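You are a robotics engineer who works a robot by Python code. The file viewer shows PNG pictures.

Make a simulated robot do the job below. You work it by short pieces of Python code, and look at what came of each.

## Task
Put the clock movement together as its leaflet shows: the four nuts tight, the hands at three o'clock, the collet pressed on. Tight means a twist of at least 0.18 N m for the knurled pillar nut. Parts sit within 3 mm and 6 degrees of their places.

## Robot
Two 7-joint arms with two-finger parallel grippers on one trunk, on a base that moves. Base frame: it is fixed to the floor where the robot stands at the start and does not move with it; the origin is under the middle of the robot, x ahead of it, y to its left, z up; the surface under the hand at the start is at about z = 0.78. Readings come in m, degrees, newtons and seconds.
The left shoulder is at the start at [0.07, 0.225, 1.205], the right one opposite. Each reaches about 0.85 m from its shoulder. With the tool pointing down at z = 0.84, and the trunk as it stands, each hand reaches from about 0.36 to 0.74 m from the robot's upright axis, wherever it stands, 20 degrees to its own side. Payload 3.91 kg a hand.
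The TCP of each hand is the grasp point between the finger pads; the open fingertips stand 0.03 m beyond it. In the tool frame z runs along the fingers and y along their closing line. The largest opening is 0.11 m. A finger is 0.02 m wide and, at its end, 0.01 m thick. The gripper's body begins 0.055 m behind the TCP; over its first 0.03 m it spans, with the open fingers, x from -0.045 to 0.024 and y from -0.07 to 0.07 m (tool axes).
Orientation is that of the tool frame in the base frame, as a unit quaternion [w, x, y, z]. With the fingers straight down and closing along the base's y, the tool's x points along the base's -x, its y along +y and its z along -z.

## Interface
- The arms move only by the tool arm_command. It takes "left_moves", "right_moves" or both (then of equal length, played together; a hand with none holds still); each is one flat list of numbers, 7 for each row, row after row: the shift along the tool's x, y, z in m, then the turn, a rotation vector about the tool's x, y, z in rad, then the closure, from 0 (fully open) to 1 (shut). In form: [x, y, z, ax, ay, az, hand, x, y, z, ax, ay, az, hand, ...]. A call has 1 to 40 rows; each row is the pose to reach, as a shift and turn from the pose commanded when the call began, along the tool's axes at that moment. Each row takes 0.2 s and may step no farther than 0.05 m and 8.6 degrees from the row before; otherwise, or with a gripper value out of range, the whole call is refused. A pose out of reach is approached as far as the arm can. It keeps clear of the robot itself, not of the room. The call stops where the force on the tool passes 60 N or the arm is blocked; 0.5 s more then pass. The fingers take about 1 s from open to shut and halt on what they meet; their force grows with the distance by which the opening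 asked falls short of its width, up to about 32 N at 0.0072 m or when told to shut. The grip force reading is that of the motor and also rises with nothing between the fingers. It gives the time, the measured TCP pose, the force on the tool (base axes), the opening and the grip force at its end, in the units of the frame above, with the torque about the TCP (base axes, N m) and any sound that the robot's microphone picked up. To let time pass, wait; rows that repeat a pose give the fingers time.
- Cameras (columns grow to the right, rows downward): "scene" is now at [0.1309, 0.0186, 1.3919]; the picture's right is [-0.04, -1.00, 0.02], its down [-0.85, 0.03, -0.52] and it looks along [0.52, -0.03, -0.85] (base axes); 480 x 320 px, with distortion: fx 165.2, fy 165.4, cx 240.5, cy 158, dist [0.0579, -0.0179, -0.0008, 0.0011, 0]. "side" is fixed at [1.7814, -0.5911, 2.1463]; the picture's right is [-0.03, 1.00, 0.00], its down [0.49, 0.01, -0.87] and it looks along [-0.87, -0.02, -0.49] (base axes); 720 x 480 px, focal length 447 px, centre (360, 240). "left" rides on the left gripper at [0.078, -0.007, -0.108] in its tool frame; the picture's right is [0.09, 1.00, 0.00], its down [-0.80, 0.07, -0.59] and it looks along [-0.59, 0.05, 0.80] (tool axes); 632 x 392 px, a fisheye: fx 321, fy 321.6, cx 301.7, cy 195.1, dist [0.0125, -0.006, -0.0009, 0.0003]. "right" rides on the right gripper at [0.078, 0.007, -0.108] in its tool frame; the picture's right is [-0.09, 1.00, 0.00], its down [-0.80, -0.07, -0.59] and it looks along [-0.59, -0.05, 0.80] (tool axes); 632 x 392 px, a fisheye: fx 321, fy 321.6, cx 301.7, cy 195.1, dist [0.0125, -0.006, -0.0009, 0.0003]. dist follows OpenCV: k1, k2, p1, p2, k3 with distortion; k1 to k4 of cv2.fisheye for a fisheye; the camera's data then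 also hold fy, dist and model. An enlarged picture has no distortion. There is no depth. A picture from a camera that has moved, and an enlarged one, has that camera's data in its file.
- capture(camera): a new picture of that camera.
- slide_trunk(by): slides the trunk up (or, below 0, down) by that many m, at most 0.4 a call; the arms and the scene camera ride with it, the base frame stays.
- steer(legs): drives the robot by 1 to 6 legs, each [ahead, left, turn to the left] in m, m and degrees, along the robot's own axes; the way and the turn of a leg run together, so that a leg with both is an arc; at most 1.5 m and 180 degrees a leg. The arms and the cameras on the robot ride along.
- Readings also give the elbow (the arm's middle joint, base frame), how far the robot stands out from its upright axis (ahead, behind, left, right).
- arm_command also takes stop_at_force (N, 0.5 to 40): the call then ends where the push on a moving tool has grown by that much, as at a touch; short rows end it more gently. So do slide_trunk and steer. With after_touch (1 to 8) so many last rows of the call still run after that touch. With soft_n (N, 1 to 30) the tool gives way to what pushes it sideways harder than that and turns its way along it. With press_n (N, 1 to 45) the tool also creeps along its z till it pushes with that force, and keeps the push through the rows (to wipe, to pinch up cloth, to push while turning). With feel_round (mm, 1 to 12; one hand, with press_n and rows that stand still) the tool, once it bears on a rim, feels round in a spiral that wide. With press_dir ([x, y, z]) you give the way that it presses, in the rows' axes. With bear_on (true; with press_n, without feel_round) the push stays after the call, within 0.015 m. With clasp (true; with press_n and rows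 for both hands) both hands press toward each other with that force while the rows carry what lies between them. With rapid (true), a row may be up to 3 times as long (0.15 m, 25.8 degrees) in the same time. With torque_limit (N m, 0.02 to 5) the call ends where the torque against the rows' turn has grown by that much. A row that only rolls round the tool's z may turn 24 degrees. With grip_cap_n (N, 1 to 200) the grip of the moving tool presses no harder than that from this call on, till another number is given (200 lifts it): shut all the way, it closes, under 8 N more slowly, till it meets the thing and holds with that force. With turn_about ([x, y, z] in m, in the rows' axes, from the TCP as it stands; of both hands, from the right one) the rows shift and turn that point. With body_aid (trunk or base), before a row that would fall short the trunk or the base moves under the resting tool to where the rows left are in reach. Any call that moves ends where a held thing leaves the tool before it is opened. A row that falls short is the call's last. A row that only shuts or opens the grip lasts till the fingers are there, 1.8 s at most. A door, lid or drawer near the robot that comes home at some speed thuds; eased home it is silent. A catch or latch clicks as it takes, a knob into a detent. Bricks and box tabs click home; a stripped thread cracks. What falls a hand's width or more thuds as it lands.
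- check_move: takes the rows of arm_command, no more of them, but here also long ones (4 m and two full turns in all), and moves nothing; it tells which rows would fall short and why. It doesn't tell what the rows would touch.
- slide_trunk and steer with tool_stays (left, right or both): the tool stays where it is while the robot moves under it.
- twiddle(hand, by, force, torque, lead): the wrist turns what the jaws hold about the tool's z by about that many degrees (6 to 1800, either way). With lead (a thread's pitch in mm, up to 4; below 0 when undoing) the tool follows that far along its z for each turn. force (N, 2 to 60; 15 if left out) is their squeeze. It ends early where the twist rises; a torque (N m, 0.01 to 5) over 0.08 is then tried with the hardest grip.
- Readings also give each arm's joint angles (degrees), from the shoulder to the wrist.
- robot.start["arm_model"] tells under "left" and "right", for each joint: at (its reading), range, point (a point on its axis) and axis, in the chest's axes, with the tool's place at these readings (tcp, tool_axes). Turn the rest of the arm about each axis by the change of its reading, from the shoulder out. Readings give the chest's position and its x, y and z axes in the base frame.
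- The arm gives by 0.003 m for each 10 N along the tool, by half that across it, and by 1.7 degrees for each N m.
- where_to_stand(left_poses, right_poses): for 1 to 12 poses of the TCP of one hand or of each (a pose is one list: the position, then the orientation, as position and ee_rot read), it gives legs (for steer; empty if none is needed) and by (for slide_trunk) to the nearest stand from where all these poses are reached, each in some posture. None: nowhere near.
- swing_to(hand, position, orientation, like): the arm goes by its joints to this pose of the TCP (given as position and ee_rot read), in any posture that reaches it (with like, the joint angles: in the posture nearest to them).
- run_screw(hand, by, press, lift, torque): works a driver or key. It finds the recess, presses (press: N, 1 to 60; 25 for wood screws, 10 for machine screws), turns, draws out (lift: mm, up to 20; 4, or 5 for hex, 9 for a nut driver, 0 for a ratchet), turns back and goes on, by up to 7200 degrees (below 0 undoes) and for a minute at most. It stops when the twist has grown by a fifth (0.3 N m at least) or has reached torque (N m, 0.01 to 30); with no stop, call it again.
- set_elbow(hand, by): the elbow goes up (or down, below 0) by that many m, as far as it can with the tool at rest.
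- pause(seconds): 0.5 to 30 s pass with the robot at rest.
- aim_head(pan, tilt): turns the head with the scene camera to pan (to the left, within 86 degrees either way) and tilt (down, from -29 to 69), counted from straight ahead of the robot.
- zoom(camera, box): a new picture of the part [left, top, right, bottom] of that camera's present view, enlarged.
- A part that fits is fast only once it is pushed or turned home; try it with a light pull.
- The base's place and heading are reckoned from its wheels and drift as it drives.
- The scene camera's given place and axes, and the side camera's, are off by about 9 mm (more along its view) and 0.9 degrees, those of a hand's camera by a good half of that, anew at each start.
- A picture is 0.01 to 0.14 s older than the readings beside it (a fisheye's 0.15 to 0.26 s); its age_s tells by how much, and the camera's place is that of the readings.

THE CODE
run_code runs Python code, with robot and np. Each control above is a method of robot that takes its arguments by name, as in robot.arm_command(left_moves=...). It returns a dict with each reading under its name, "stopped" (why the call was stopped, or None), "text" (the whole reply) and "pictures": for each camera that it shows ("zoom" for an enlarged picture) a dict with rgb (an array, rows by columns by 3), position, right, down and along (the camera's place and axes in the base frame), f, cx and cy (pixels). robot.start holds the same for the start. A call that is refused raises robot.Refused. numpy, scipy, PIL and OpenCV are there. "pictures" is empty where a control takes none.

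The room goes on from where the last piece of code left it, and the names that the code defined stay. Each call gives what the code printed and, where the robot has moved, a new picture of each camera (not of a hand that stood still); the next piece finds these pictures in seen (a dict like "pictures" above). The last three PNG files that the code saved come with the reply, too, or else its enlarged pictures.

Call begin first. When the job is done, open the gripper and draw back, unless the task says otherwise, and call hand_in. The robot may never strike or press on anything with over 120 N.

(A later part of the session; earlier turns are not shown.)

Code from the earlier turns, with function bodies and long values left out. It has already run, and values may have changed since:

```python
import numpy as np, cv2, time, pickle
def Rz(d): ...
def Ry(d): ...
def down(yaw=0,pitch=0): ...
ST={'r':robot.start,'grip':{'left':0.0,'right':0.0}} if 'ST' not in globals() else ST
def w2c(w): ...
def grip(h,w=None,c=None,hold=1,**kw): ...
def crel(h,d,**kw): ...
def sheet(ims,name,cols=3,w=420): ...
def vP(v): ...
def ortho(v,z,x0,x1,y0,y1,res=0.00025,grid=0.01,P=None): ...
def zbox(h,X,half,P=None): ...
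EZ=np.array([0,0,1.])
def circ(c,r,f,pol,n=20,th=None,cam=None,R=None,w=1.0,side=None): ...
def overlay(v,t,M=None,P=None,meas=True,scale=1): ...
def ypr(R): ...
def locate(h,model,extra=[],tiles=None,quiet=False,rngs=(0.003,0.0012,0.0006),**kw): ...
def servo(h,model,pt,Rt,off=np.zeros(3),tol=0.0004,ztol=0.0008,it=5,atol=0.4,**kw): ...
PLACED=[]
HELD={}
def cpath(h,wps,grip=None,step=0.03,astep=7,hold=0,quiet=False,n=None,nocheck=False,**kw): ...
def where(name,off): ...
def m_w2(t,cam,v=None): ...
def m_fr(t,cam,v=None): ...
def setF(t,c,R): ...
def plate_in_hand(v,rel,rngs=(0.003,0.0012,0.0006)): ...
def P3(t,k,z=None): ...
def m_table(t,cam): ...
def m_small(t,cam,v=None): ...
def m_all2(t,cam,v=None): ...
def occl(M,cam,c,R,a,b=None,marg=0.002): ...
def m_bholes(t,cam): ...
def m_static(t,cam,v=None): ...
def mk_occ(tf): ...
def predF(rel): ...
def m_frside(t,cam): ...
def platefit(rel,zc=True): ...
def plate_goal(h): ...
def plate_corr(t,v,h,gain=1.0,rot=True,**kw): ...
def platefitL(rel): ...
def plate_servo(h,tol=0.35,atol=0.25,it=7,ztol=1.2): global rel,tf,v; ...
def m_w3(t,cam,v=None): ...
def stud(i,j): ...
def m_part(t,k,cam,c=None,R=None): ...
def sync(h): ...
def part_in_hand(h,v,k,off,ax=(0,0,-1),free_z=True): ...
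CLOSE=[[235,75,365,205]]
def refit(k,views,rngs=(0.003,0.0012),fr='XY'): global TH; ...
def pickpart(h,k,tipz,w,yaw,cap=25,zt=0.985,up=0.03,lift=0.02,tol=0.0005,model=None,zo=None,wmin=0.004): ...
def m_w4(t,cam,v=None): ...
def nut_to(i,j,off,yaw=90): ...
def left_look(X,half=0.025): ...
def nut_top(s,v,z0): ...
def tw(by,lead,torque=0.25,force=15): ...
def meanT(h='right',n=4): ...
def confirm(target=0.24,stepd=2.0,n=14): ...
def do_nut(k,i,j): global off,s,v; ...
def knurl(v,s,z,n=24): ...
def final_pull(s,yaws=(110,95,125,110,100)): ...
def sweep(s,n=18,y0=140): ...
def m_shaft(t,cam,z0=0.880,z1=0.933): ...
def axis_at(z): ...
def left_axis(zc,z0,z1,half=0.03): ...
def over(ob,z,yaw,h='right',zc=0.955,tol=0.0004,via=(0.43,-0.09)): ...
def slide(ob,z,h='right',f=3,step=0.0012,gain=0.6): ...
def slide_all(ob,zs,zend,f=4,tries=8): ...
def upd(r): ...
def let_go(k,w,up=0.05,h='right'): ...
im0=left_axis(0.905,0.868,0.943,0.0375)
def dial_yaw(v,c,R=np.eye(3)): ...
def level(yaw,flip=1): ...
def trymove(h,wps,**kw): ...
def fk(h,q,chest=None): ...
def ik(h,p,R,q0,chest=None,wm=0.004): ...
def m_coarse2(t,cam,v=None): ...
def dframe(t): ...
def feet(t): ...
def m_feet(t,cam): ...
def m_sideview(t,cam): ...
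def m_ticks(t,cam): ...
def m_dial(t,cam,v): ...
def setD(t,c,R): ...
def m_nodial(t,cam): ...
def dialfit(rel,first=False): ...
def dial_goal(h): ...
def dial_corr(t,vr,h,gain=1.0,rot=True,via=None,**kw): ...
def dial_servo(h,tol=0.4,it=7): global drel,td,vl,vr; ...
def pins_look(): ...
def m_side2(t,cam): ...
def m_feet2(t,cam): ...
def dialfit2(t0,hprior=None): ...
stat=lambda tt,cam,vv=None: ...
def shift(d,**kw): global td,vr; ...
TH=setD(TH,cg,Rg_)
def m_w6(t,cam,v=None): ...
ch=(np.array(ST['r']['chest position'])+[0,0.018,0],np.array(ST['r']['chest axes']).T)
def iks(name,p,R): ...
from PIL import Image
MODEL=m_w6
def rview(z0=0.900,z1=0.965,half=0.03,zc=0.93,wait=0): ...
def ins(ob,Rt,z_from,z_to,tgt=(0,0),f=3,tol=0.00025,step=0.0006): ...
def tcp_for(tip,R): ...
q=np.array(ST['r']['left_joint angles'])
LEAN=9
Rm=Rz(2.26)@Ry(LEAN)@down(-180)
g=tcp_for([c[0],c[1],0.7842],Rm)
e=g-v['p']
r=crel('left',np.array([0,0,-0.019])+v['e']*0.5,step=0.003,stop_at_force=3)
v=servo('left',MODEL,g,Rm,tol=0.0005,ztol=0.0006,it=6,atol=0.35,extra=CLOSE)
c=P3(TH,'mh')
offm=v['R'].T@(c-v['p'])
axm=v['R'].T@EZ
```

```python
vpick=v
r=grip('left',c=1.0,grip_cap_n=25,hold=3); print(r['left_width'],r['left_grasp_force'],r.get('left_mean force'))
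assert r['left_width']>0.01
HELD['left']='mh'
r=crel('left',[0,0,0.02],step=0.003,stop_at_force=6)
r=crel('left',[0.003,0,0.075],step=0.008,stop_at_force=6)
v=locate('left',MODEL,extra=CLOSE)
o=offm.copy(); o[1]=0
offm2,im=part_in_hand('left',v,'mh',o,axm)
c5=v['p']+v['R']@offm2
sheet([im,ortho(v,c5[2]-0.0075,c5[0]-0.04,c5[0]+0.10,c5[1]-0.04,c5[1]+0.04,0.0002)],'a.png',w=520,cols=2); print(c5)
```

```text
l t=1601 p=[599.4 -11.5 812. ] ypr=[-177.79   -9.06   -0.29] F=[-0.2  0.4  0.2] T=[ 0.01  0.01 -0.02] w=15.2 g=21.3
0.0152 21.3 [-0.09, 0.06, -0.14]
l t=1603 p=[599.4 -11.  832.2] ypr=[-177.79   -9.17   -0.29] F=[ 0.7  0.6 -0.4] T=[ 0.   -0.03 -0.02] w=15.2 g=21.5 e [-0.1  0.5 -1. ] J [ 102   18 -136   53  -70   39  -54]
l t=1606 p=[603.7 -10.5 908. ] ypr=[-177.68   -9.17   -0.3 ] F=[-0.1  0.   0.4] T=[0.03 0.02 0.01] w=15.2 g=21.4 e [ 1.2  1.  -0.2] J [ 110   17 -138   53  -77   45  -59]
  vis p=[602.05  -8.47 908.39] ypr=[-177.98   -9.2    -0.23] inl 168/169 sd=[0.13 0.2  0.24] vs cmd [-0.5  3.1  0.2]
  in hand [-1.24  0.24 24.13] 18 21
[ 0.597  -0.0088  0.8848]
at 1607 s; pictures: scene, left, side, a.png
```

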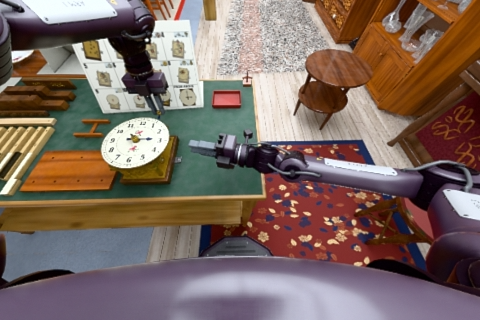

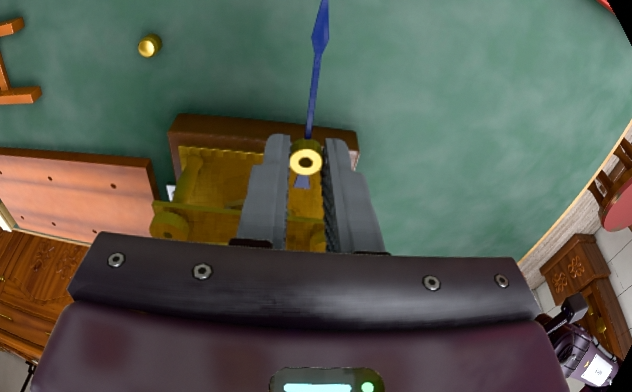

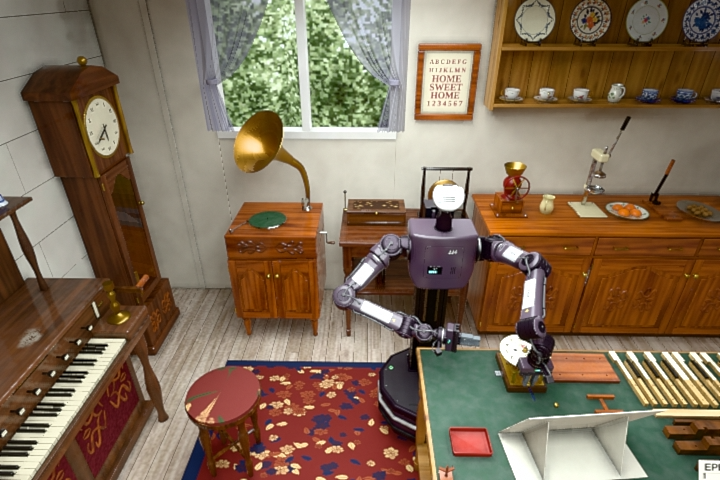

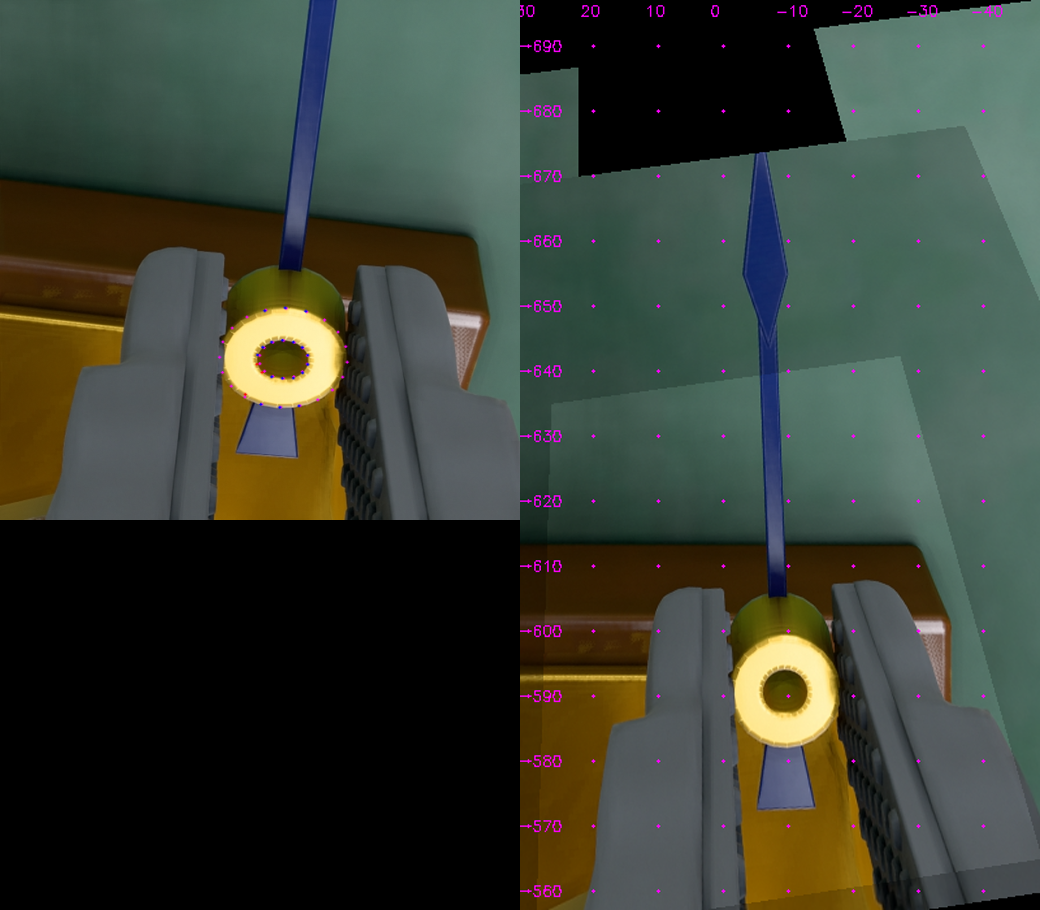

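```python
obm=np.array([offm2[0],0.0001,offm2[2]])-axm*0.0088; print(obm*1e3)
Rp=Rz(-0.35)@Ry(8.96)@down(-180)
top=axis_at(0.949)-Rp@obm+[0.001,-0.003,0]; print(top)
cpath('left',[([0.602,-0.010,0.93],Rz(2)@Ry(6)@down(-180)),([0.592,-0.008,0.965],down(-179)),([0.53,0.003,0.984],Ry(3)@down(-180)),(top,Rp)],step=0.015)
v=servo('left',MODEL,axis_at(0.9425),Rp,off=obm,tol=0.0004,ztol=0.001,it=6,atol=0.3,extra=CLOSE)
vr,im=rview(0.905,0.965,0.03)
sheet([im,overlay(v,v['tiles'][-1],circ(v['p']+v['R']@obm,0.008,0,0,30))],'a.png',w=700,cols=2); print((v['p']+v['R']@obm)*1e3)
```

```text
[ 0.129   0.1269 32.8191]
[0.4633 0.0161 0.9814]
l t=1611 p=[463.   15.1 981.4] ypr=[179.63  -9.17   0.26] F=[-0.3  0.3 -0.1] T=[-0.04  0.03  0.  ] w=15.2 g=21.6 e [-0.3 -1.  -0. ] J [ 136   42 -137   99  -80   36  -47]
  servo e=[ 0.33  0.47 -7.99] a=[0.39 0.06 0.11] inl 208/213
BAD FIT
  right fit 73 91 [ 467.9 -299.3  911.7]
Traceback (most recent call last):
  File "code124", line 7, in <module>
    sheet([im,overlay(v,v['tiles'][-1],circ(v['p']+v['R']@obm,0.008,0,0,30))],'a.png',w=700,cols=2); print((v['p']+v['R']@obm)*1e3)
                        ~^^^^^^^^^
TypeError: 'NoneType' object is not subscriptable
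at 1611 s; pictures: scene, left, side, 3272_zoom.png, 3273_zoom.png, 3274_zoom.png
```

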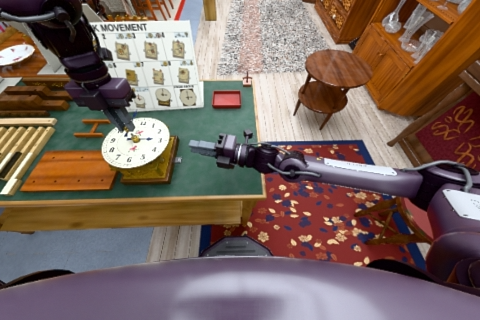

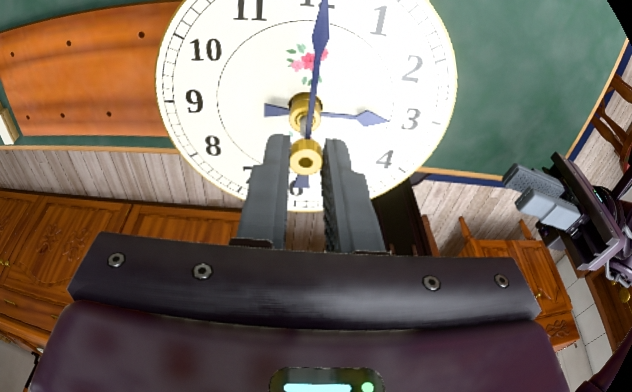

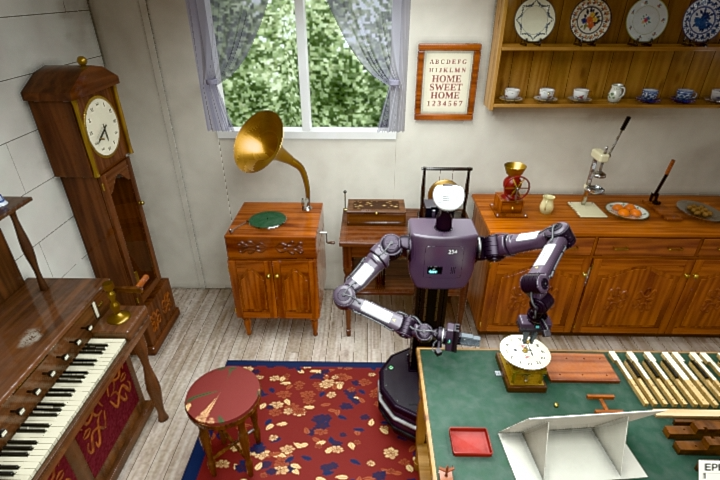

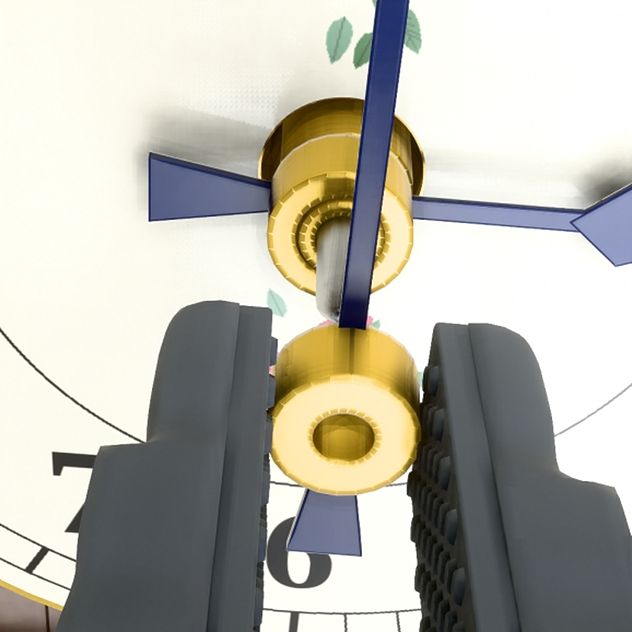

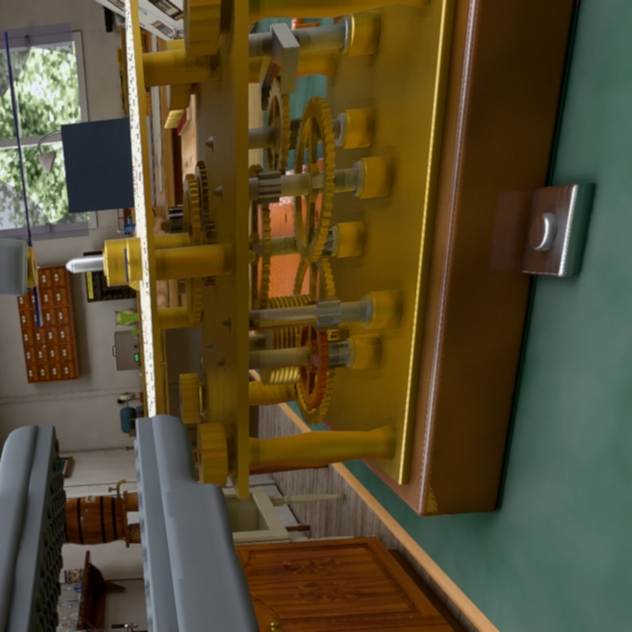

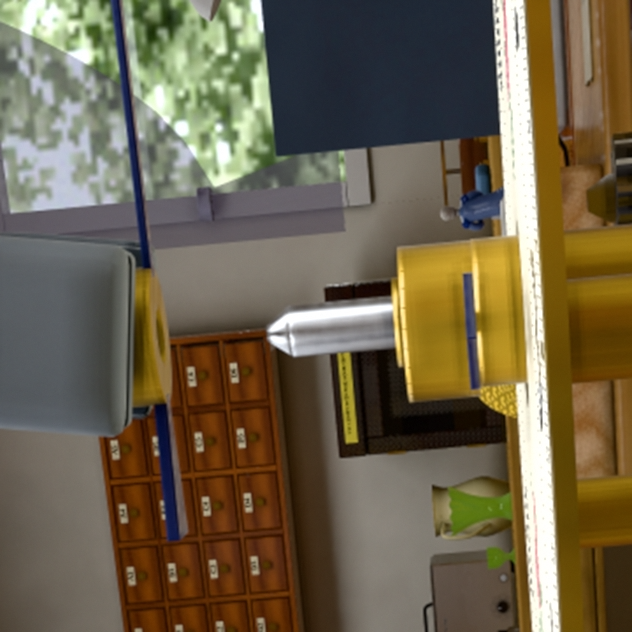

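```python
crel('left',[0.0003,0.0003,-0.0085],step=0.002,stop_at_force=3)
v=servo('left',MODEL,axis_at(0.9405),Rp,off=obm,tol=0.0004,ztol=0.001,it=6,atol=0.3,extra=CLOSE)
vr,im=rview(0.905,0.955,0.025)
sheet([im,overlay(v,v['tiles'][-1],circ(v['p']+v['R']@obm,0.008,0,0,30))],'a.png',w=700,cols=2); print((v['p']+v['R']@obm)*1e3)
```

```text
l t=1612 p=[462.9  17.2 973.4] ypr=[179.64  -9.17   0.14] F=[-0.7 -0.5 -0.2] T=[-0.02 -0.02  0.01] w=15.2 g=21.5 e [-0.7  0.8  0.5] J [ 135   43 -137   99  -79   35  -47]
  servo e=[-0.19 -0.94 -1.36] a=[0.4  0.04 0.1 ] inl 208/212
  servo e=[-0.41  0.66  0.41] a=[-0.07  0.01  0.11] inl 203/209
  servo e=[-0.64  0.03 -0.04] a=[-0.06  0.01  0.1 ] inl 206/210
  servo e=[ 0.15  0.45 -0.58] a=[-0.06  0.03  0.09] inl 200/210
  servo e=[-0.01 -0.12  0.04] a=[-0.07  0.03  0.09] inl 206/213
  right fit 75 95 [ 467.9 -299.4  911.6]
[457.2549  19.066  940.4577]
at 1617 s; pictures: scene, left, side, a.png
```

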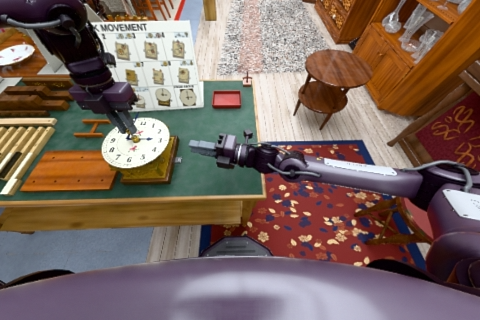

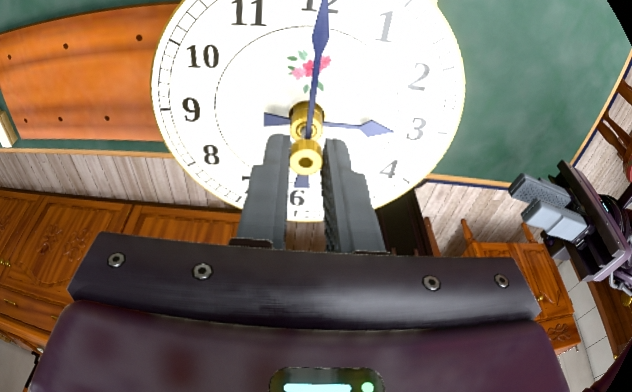

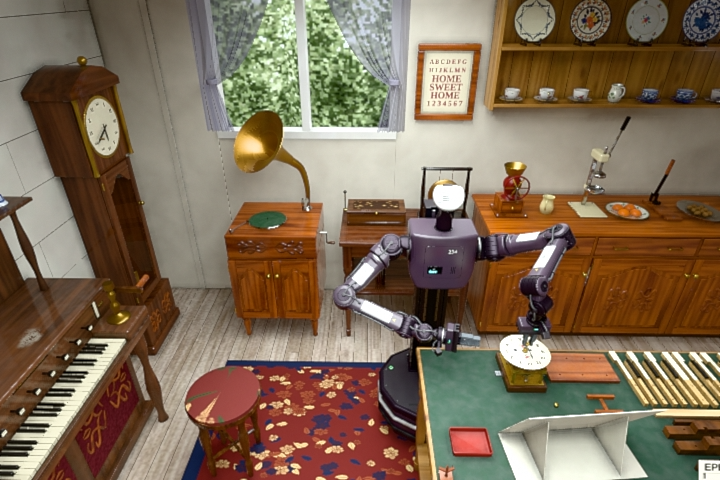

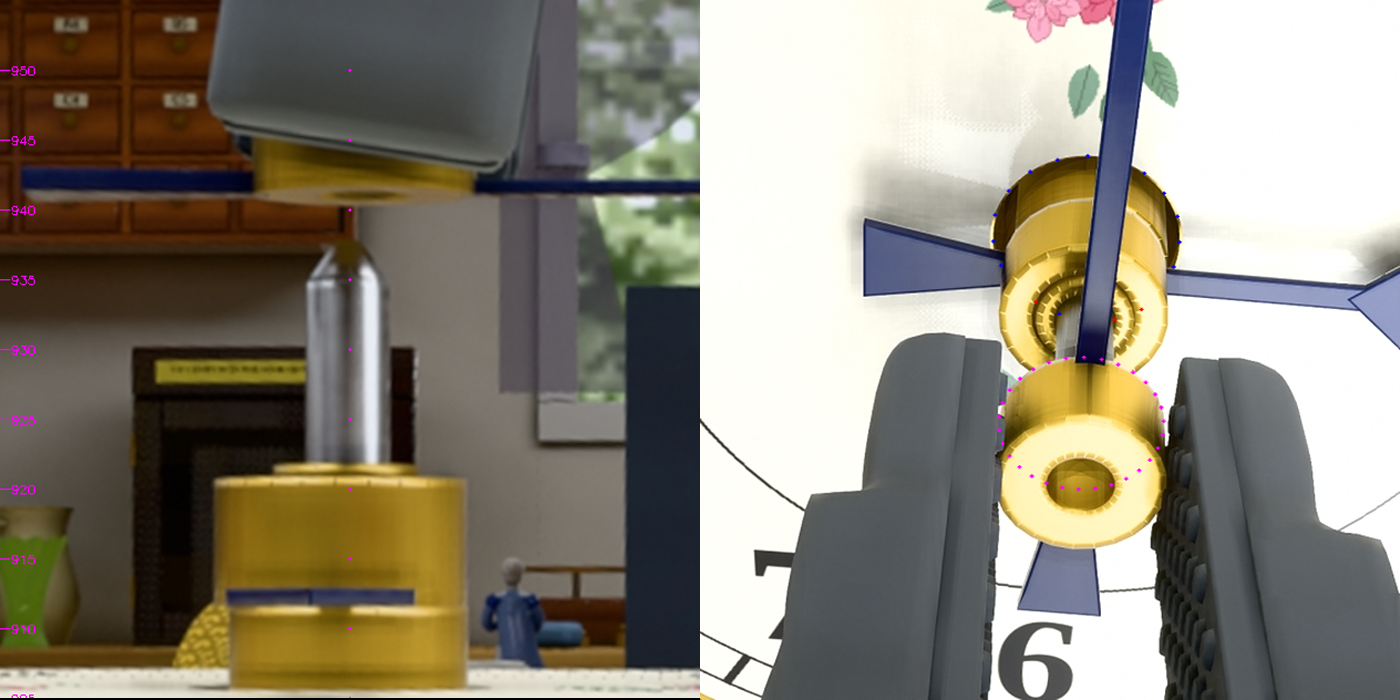

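```python
obm=obm+Rp.T@np.array([0.00105,0,0.00065])
v=servo('left',MODEL,axis_at(0.9385)-[0.00014,0,0],Rp,off=obm,tol=0.0003,ztol=0.001,it=7,atol=0.4,extra=CLOSE)
vr,im=rview(0.905,0.955,0.025)
sheet([im,overlay(v,v['tiles'][-1],circ(v['p']+v['R']@obm,0.008,0,0,30))],'a.png',w=700,cols=2); print((v['p']+v['R']@obm)*1e3)
```

```text
servo e=[-1.2  -0.11 -2.64] a=[-0.07  0.03  0.09] inl 205/212
  servo e=[ 0.19 -0.26  0.36] a=[-0.06  0.01  0.1 ] inl 207/212
  servo e=[ 0.21 -0.29  0.27] a=[-0.07  0.02  0.1 ] inl 206/212
  servo e=[ 0.18 -0.28  0.23] a=[-0.06  0.02  0.1 ] inl 204/212
  servo e=[ 0.05  0.16 -0.2 ] a=[-0.07  0.04  0.09] inl 205/211
  right fit 73 95 [ 468.1 -299.4  911.6]
[457.0445  18.7818 938.7035]
at 1621 s; pictures: scene, side, a.png
```

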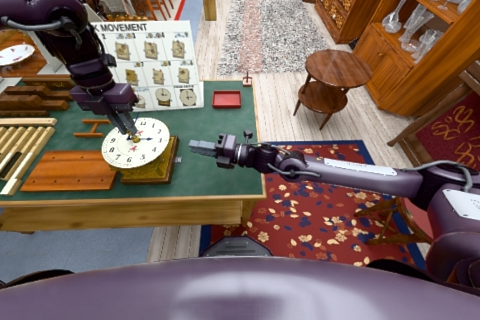

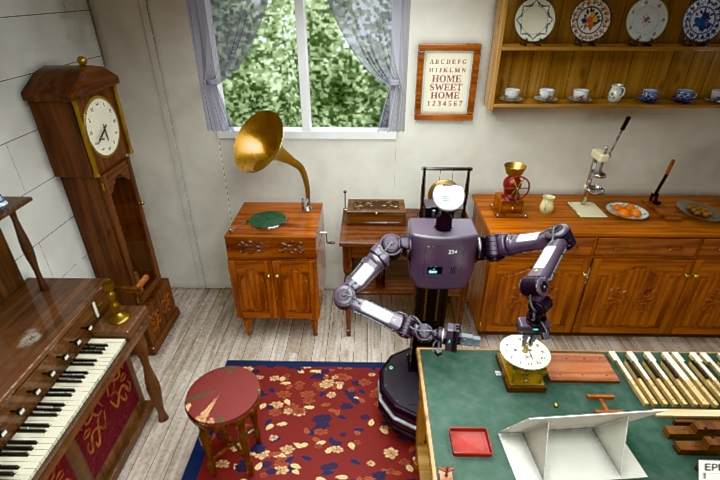

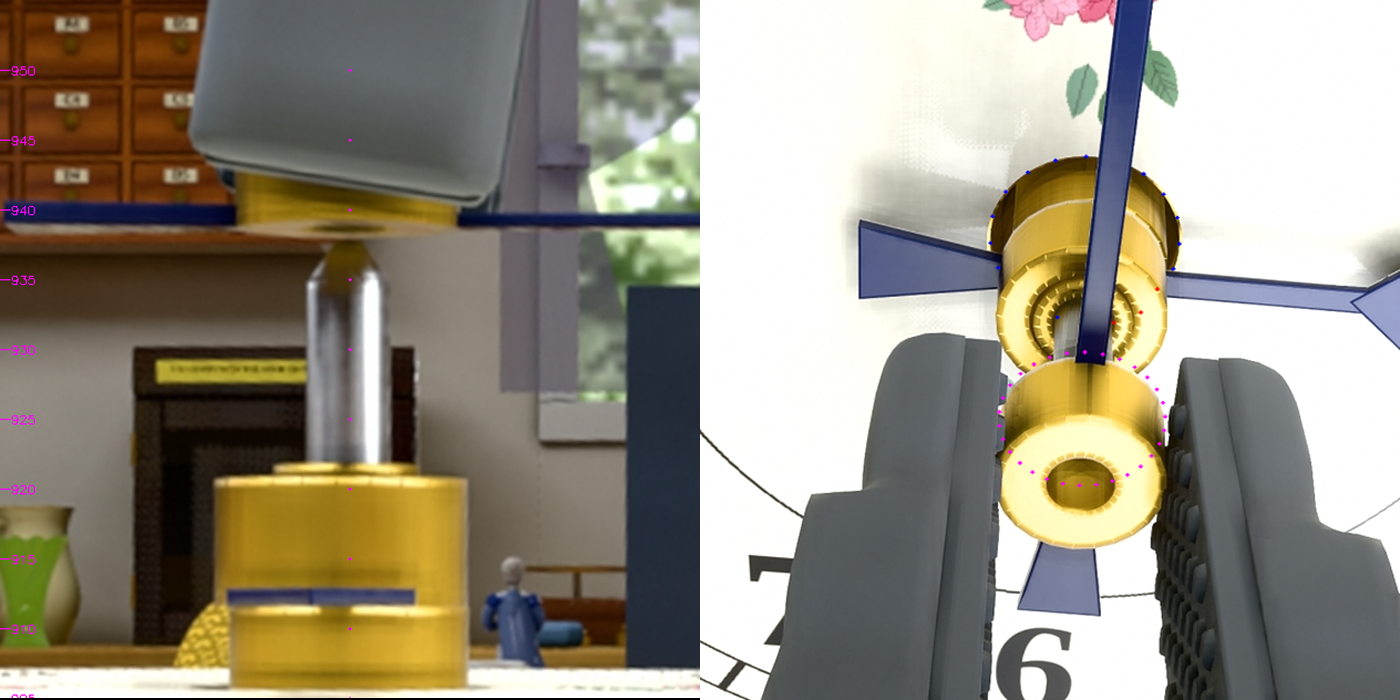

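```python
r=crel('left',[0,0,-0.019],step=0.0006,stop_at_force=3)
v=locate('left',MODEL,extra=CLOSE,quiet=True); P=v['p']+v['R']@obm; print(P*1e3,ypr(v['R']),ST['r'].get('left_mean force'))
vr,im=rview(0.905,0.955,0.025)
sheet([im,overlay(v,v['tiles'][-1],circ(P,0.008,0,0,30))],'a.png',w=700,cols=2)
```

```text
(resync) l t=1628 p=[462.2  15.4 951.9] ypr=[179.9   -9.06  -0.22] F=[-0.4  0.6  0.5] T=[ 0.   -0.01  0.03] w=15.2 g=21.3 STOP:stopped in row 31 (left hand): the force on the tool changed by as much as was asked; the commanded pose now lies on the row's line, as far along as the tool got e [0.2 0.1 1.5] J [ 133   43 -138  100  -76   33  -44]
[457.3796  18.1556 921.8503] [179.5447  -8.9307  -0.0552] [-0.22, 0.12, 0.76]
  right fit 70 89 [ 467.7 -299.3  911.8]
at 1628 s; pictures: scene, left, side, a.png
```

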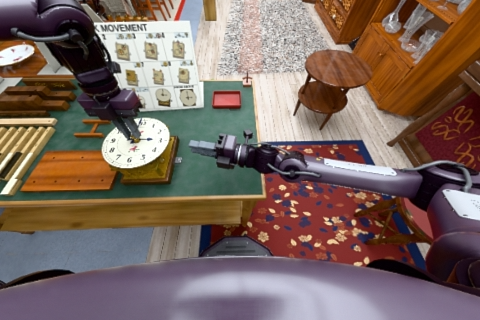

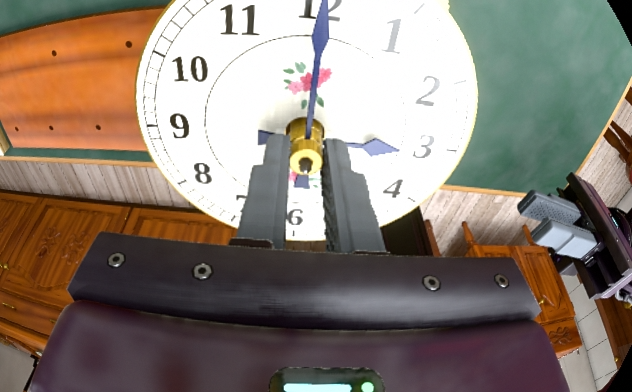

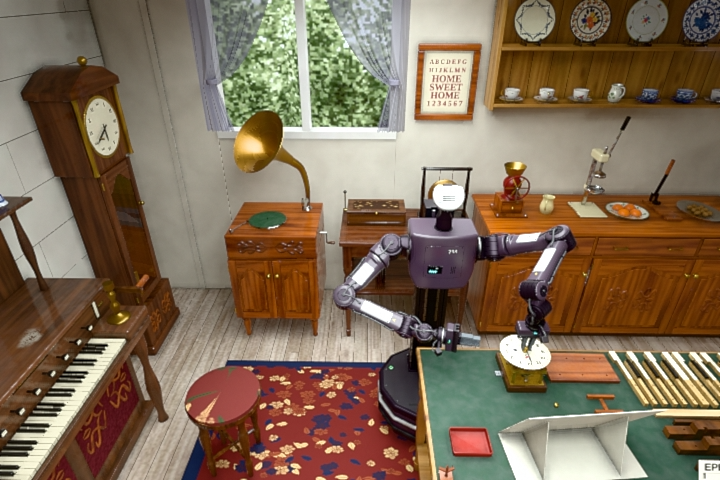

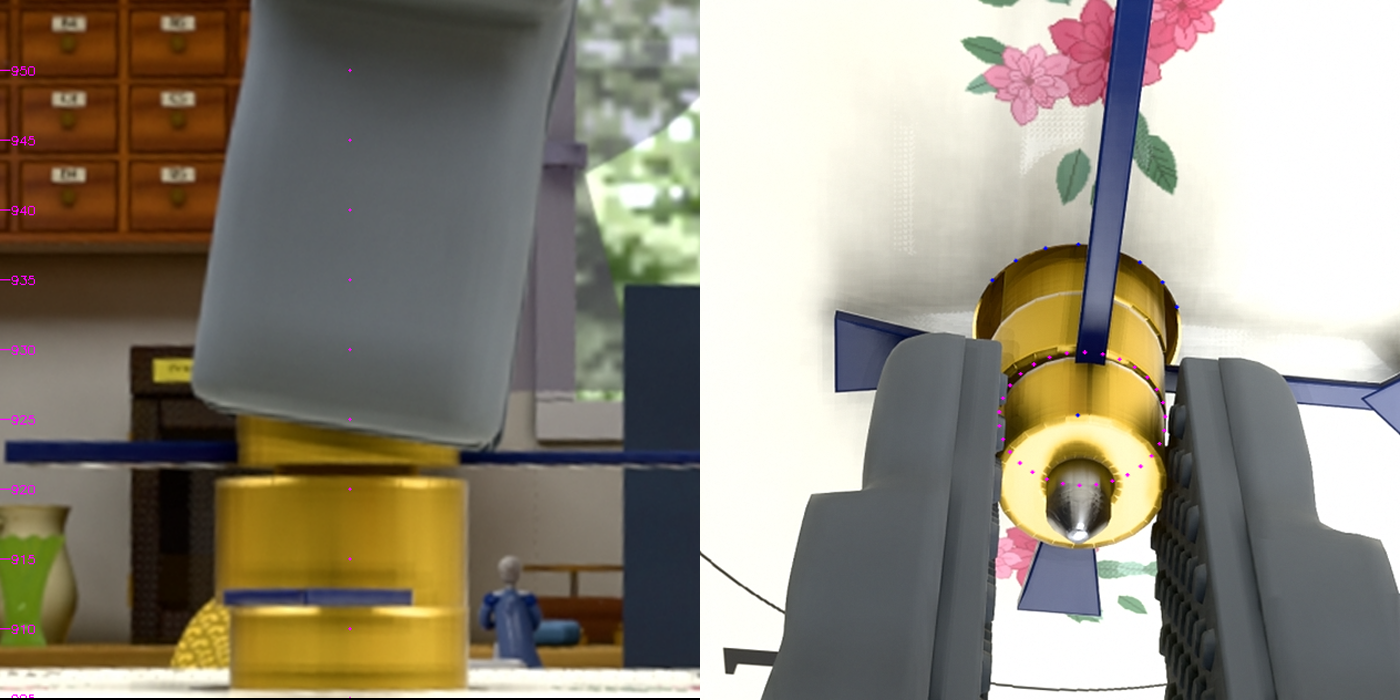

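```python
r=crel('left',[0,0.0003,-0.004],step=0.0005,stop_at_force=7)
v=locate('left',MODEL,extra=CLOSE,quiet=True); P=v['p']+v['R']@obm; print(np.round(P*1e3,2),ST['r'].get('left_mean force'))
F=ST['r']['left_mean force'][2]
if F>2: crel('left',[0,0,min(F*0.00025,0.002)],step=0.0005)
grip('left',0.026,hold=2); HELD['left']=None; PLACED.append('mh')
r=crel('left',[0,0,0.035],step=0.004,stop_at_force=4)
v=locate('left',MODEL,extra=CLOSE,quiet=True)
vr,im=rview(0.900,0.950,0.035)
X=axis_at(0.92)
sheet([im,ortho(v,0.9225,X[0]-0.04,X[0]+0.095,X[1]-0.07,X[1]+0.04,0.0002)],'a.png',w=700,cols=2)
```

```text
(resync) l t=1630 p=[463.   15.4 951.8] ypr=[179.9   -9.06  -0.22] F=[-0.8  1.   1.7] T=[ 0.01  0.04 -0.02] w=15.2 g=21.2 STOP:stopped in row 9 (left hand): the force on the tool changed by as much as was asked; the commanded pose now lies on the row's line, as far along as the tool got e [ 0.8 -0.3  2.9] J [ 133   43 -138  100  -76   33  -45]
[457.73  18.62 921.89] [-0.33, 0.75, 1.72]
l t=1632 p=[463.2  15.4 951.3] ypr=[179.9   -9.18  -0.22] F=[ 0.6 -0.4  0. ] T=[-0.06 -0.01  0.  ] w=26.1 g=0.1
l t=1634 p=[463.6  14.1 986. ] ypr=[179.9   -9.18  -0.22] F=[ 0.1 -0.4 -0.1] T=[-0.03  0.01 -0.01] w=26.1 g=0.1 e [ 0.6 -1.3 -1.8] J [ 137   42 -137   99  -81   37  -47]
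  right fit 70 89 [ 467.7 -299.2  911.7]
at 1635 s; pictures: scene, left, side, a.png
```

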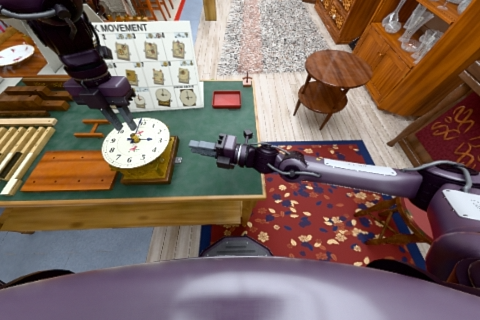

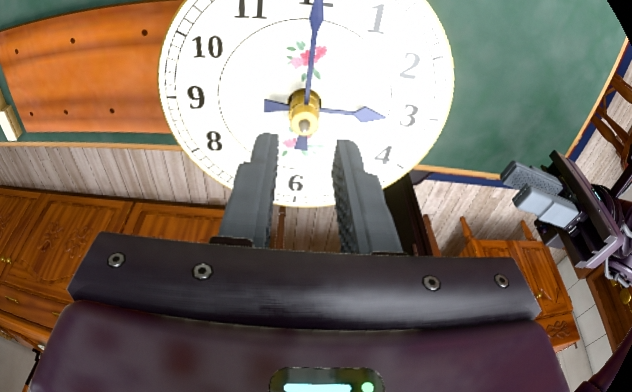

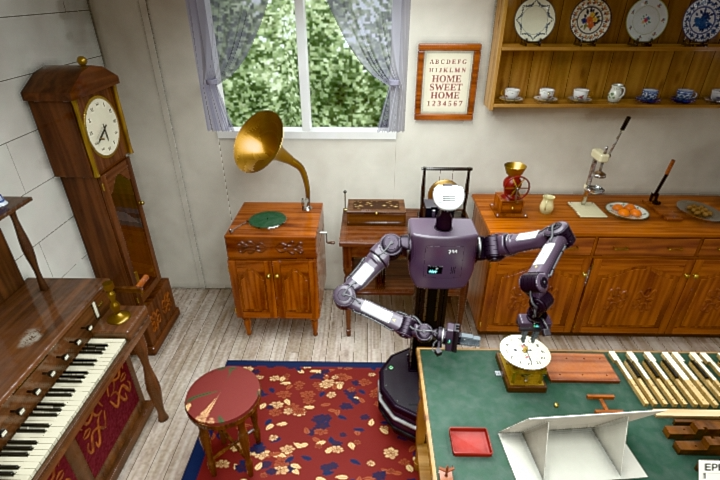

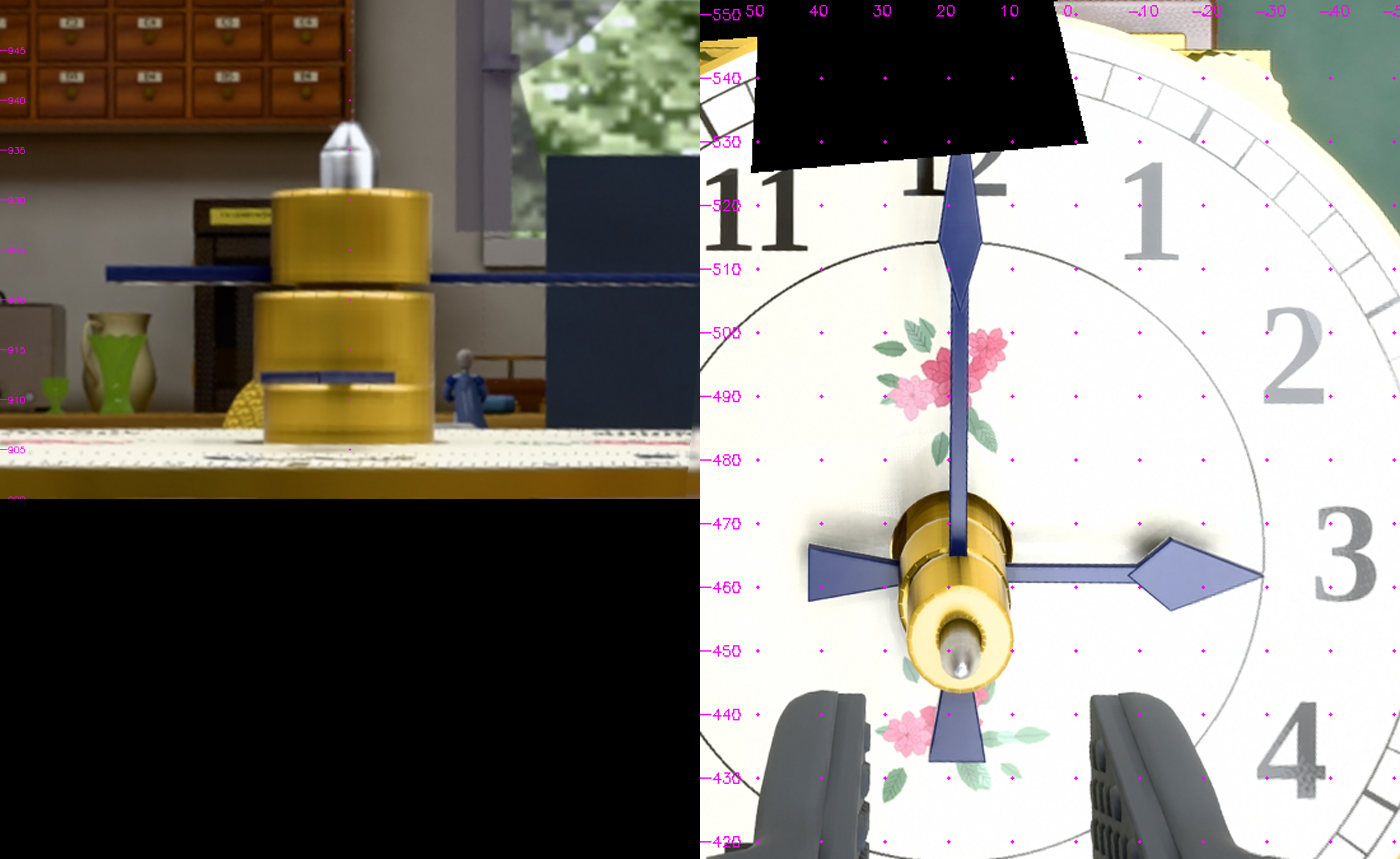

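```python
Rt=down(-180); c=P3(TH,'col')
cpath('left',[([0.50,0.06,0.985],Ry(2)@down(-180)),([0.57,0.10,0.965],Rt),([c[0],c[1]-0.003,0.93],Rt),([c[0],c[1]-0.003,0.86],Rt)],step=0.015,grip=w2c(0.028))
v=locate('left',MODEL,extra=[zbox('left',c,0.03)])
refit('col',[v]); c=P3(TH,'col')
sheet([overlay(v,t_,MODEL(TH,vP(v)[0])) for t_ in v['tiles']],'a.png',w=560,cols=2)
```

```text
l t=1639 p=[613.6 105.6 859.4] ypr=[-179.89    0.      0.  ] F=[ 0.3 -0.3  1. ] T=[0.   0.02 0.  ] w=27.8 g=0.2 e [ 1.1 -0.5 -0.6] J [ 106   33 -134   55  -68   30  -68]
  vis p=[611.98 108.65 858.93] ypr=[179.75  -0.01  -0.05] inl 50/50 sd=[0.44 0.25 0.56] vs cmd [-0.5  2.5 -1.1]
  refit col [612.54 109.13] shift [0.06 0.  ] inl 27 28
at 1640 s; pictures: scene, left, side, a.png
```

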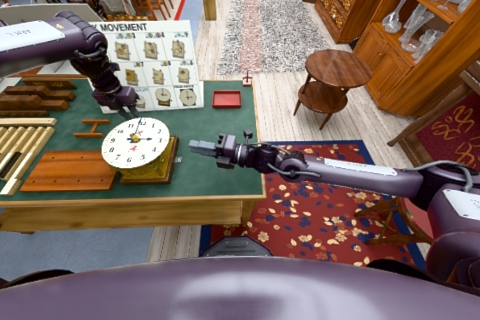

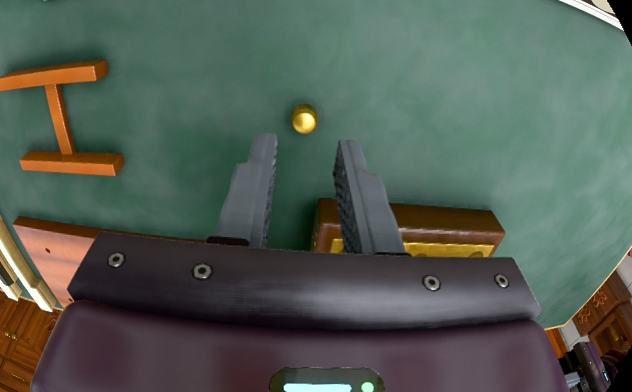

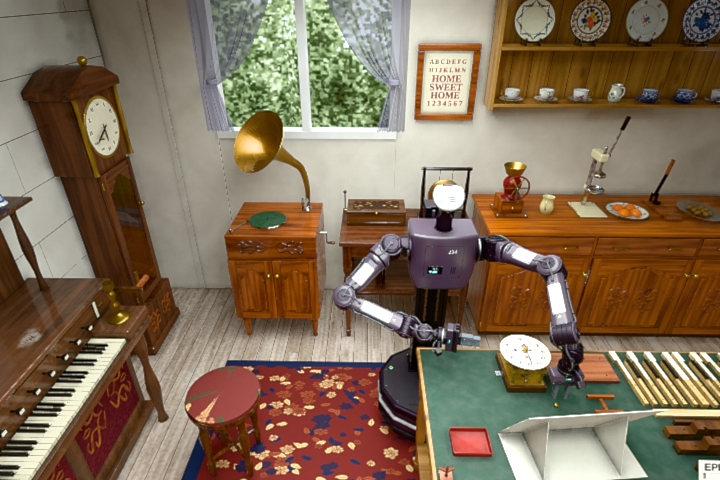

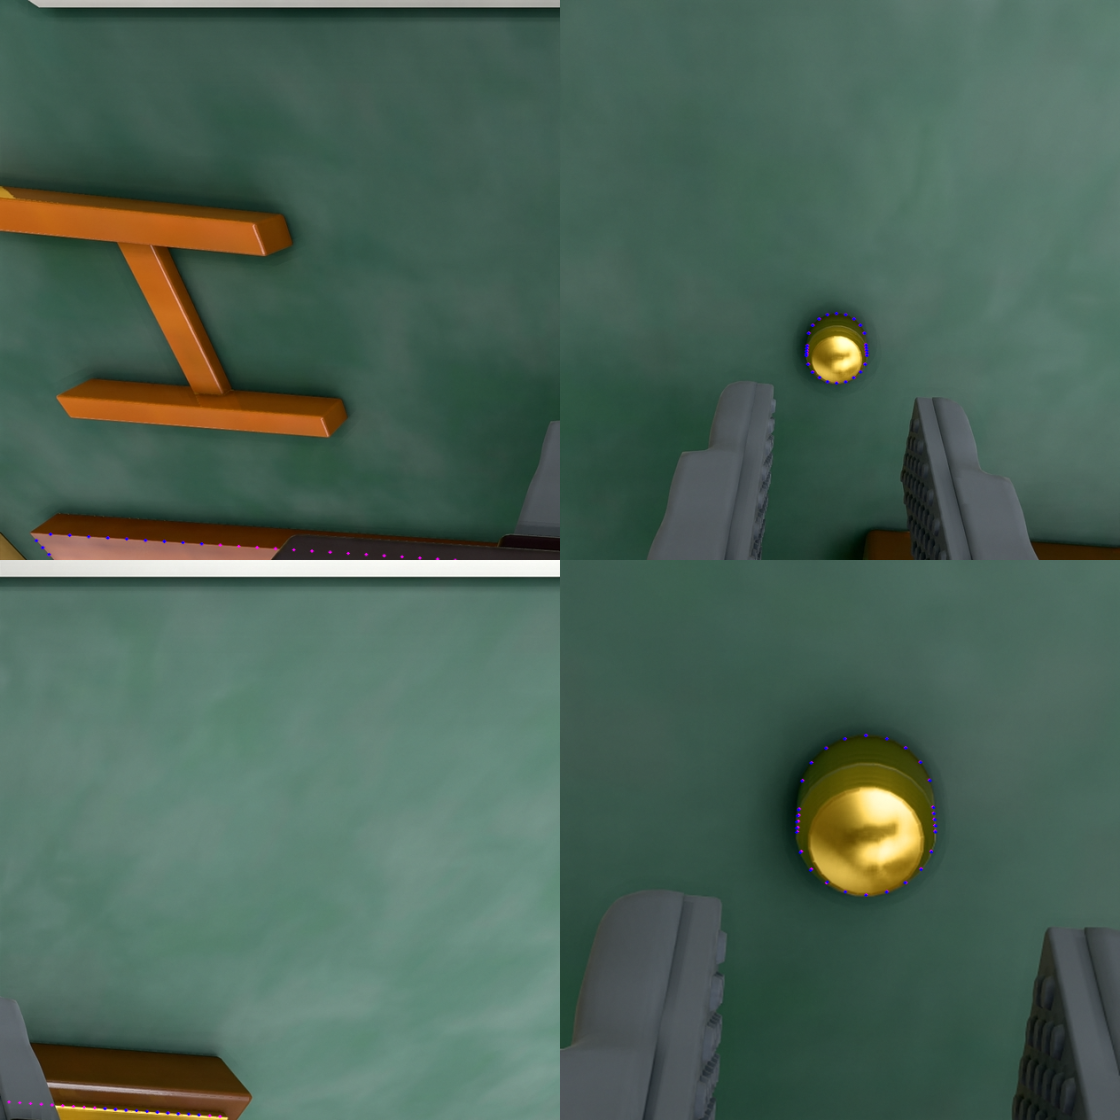

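```python
g=np.array([c[0],c[1],0.7835+0.030]); e=g-v['p']
r=crel('left',[e[0],e[1],e[2]+0.002],step=0.004,stop_at_force=3); assert not r.get('stopped')
v=servo('left',MODEL,g,Rt,tol=0.0005,ztol=0.0007,it=6,atol=0.35,extra=CLOSE)
refit('col',[v],rngs=(0.0012,)); c=P3(TH,'col'); offc=v['R'].T@(c-v['p']); axc=v['R'].T@EZ; print(offc*1e3,axc,v['p'],v['tp'],ST['r'].get('left_mean force'))
im0=overlay(v,v['tiles'][-1],m_part(TH,'col',vP(v)[0]))
r=grip('left',c=1.0,grip_cap_n=25,hold=3); assert r['left_width']>0.01
HELD['left']='col'
r=crel('left',[0,0,0.02],step=0.003,stop_at_force=6)
r=crel('left',[0,0,0.06],step=0.01)
v=locate('left',MODEL,extra=CLOSE)
o=offc.copy(); o[1]=0
offc2,im=part_in_hand('left',v,'col',o,axc)
sheet([im0,im],'a.png',w=600,cols=2)
```

```text
l t=1642 p=[613.4 106.1 815.8] ypr=[-179.89    0.11    0.  ] F=[ 0.3 -0.1  0.8] T=[-0.01  0.   -0.03] w=27.8 g=0.1 e [ 0.4 -0.5 -0.8] J [  99   33 -130   52  -65   27  -68]
  servo e=[ 0.4   0.03 -1.8 ] a=[-0.01 -0.   -0.06] inl 26/28
BAD FIT
Traceback (most recent call last):
  File "code130", line 4, in <module>
    refit('col',[v],rngs=(0.0012,)); c=P3(TH,'col'); offc=v['R'].T@(c-v['p']); axc=v['R'].T@EZ; print(offc*1e3,axc,v['p'],v['tp'],ST['r'].get('left_mean force'))
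    ~~~~~^^^^^^^^^^^^^^^^^^^^^^^^^^
  File "code61", line 5, in refit
    Wv=[dict(v) for v in views]; old=[TH[k+a] for a in fr]
        ~~~~^^^
TypeError: 'NoneType' object is not iterable
at 1643 s; pictures: scene, left, side, 3381_zoom.png, 3382_zoom.png, 3383_zoom.png
```

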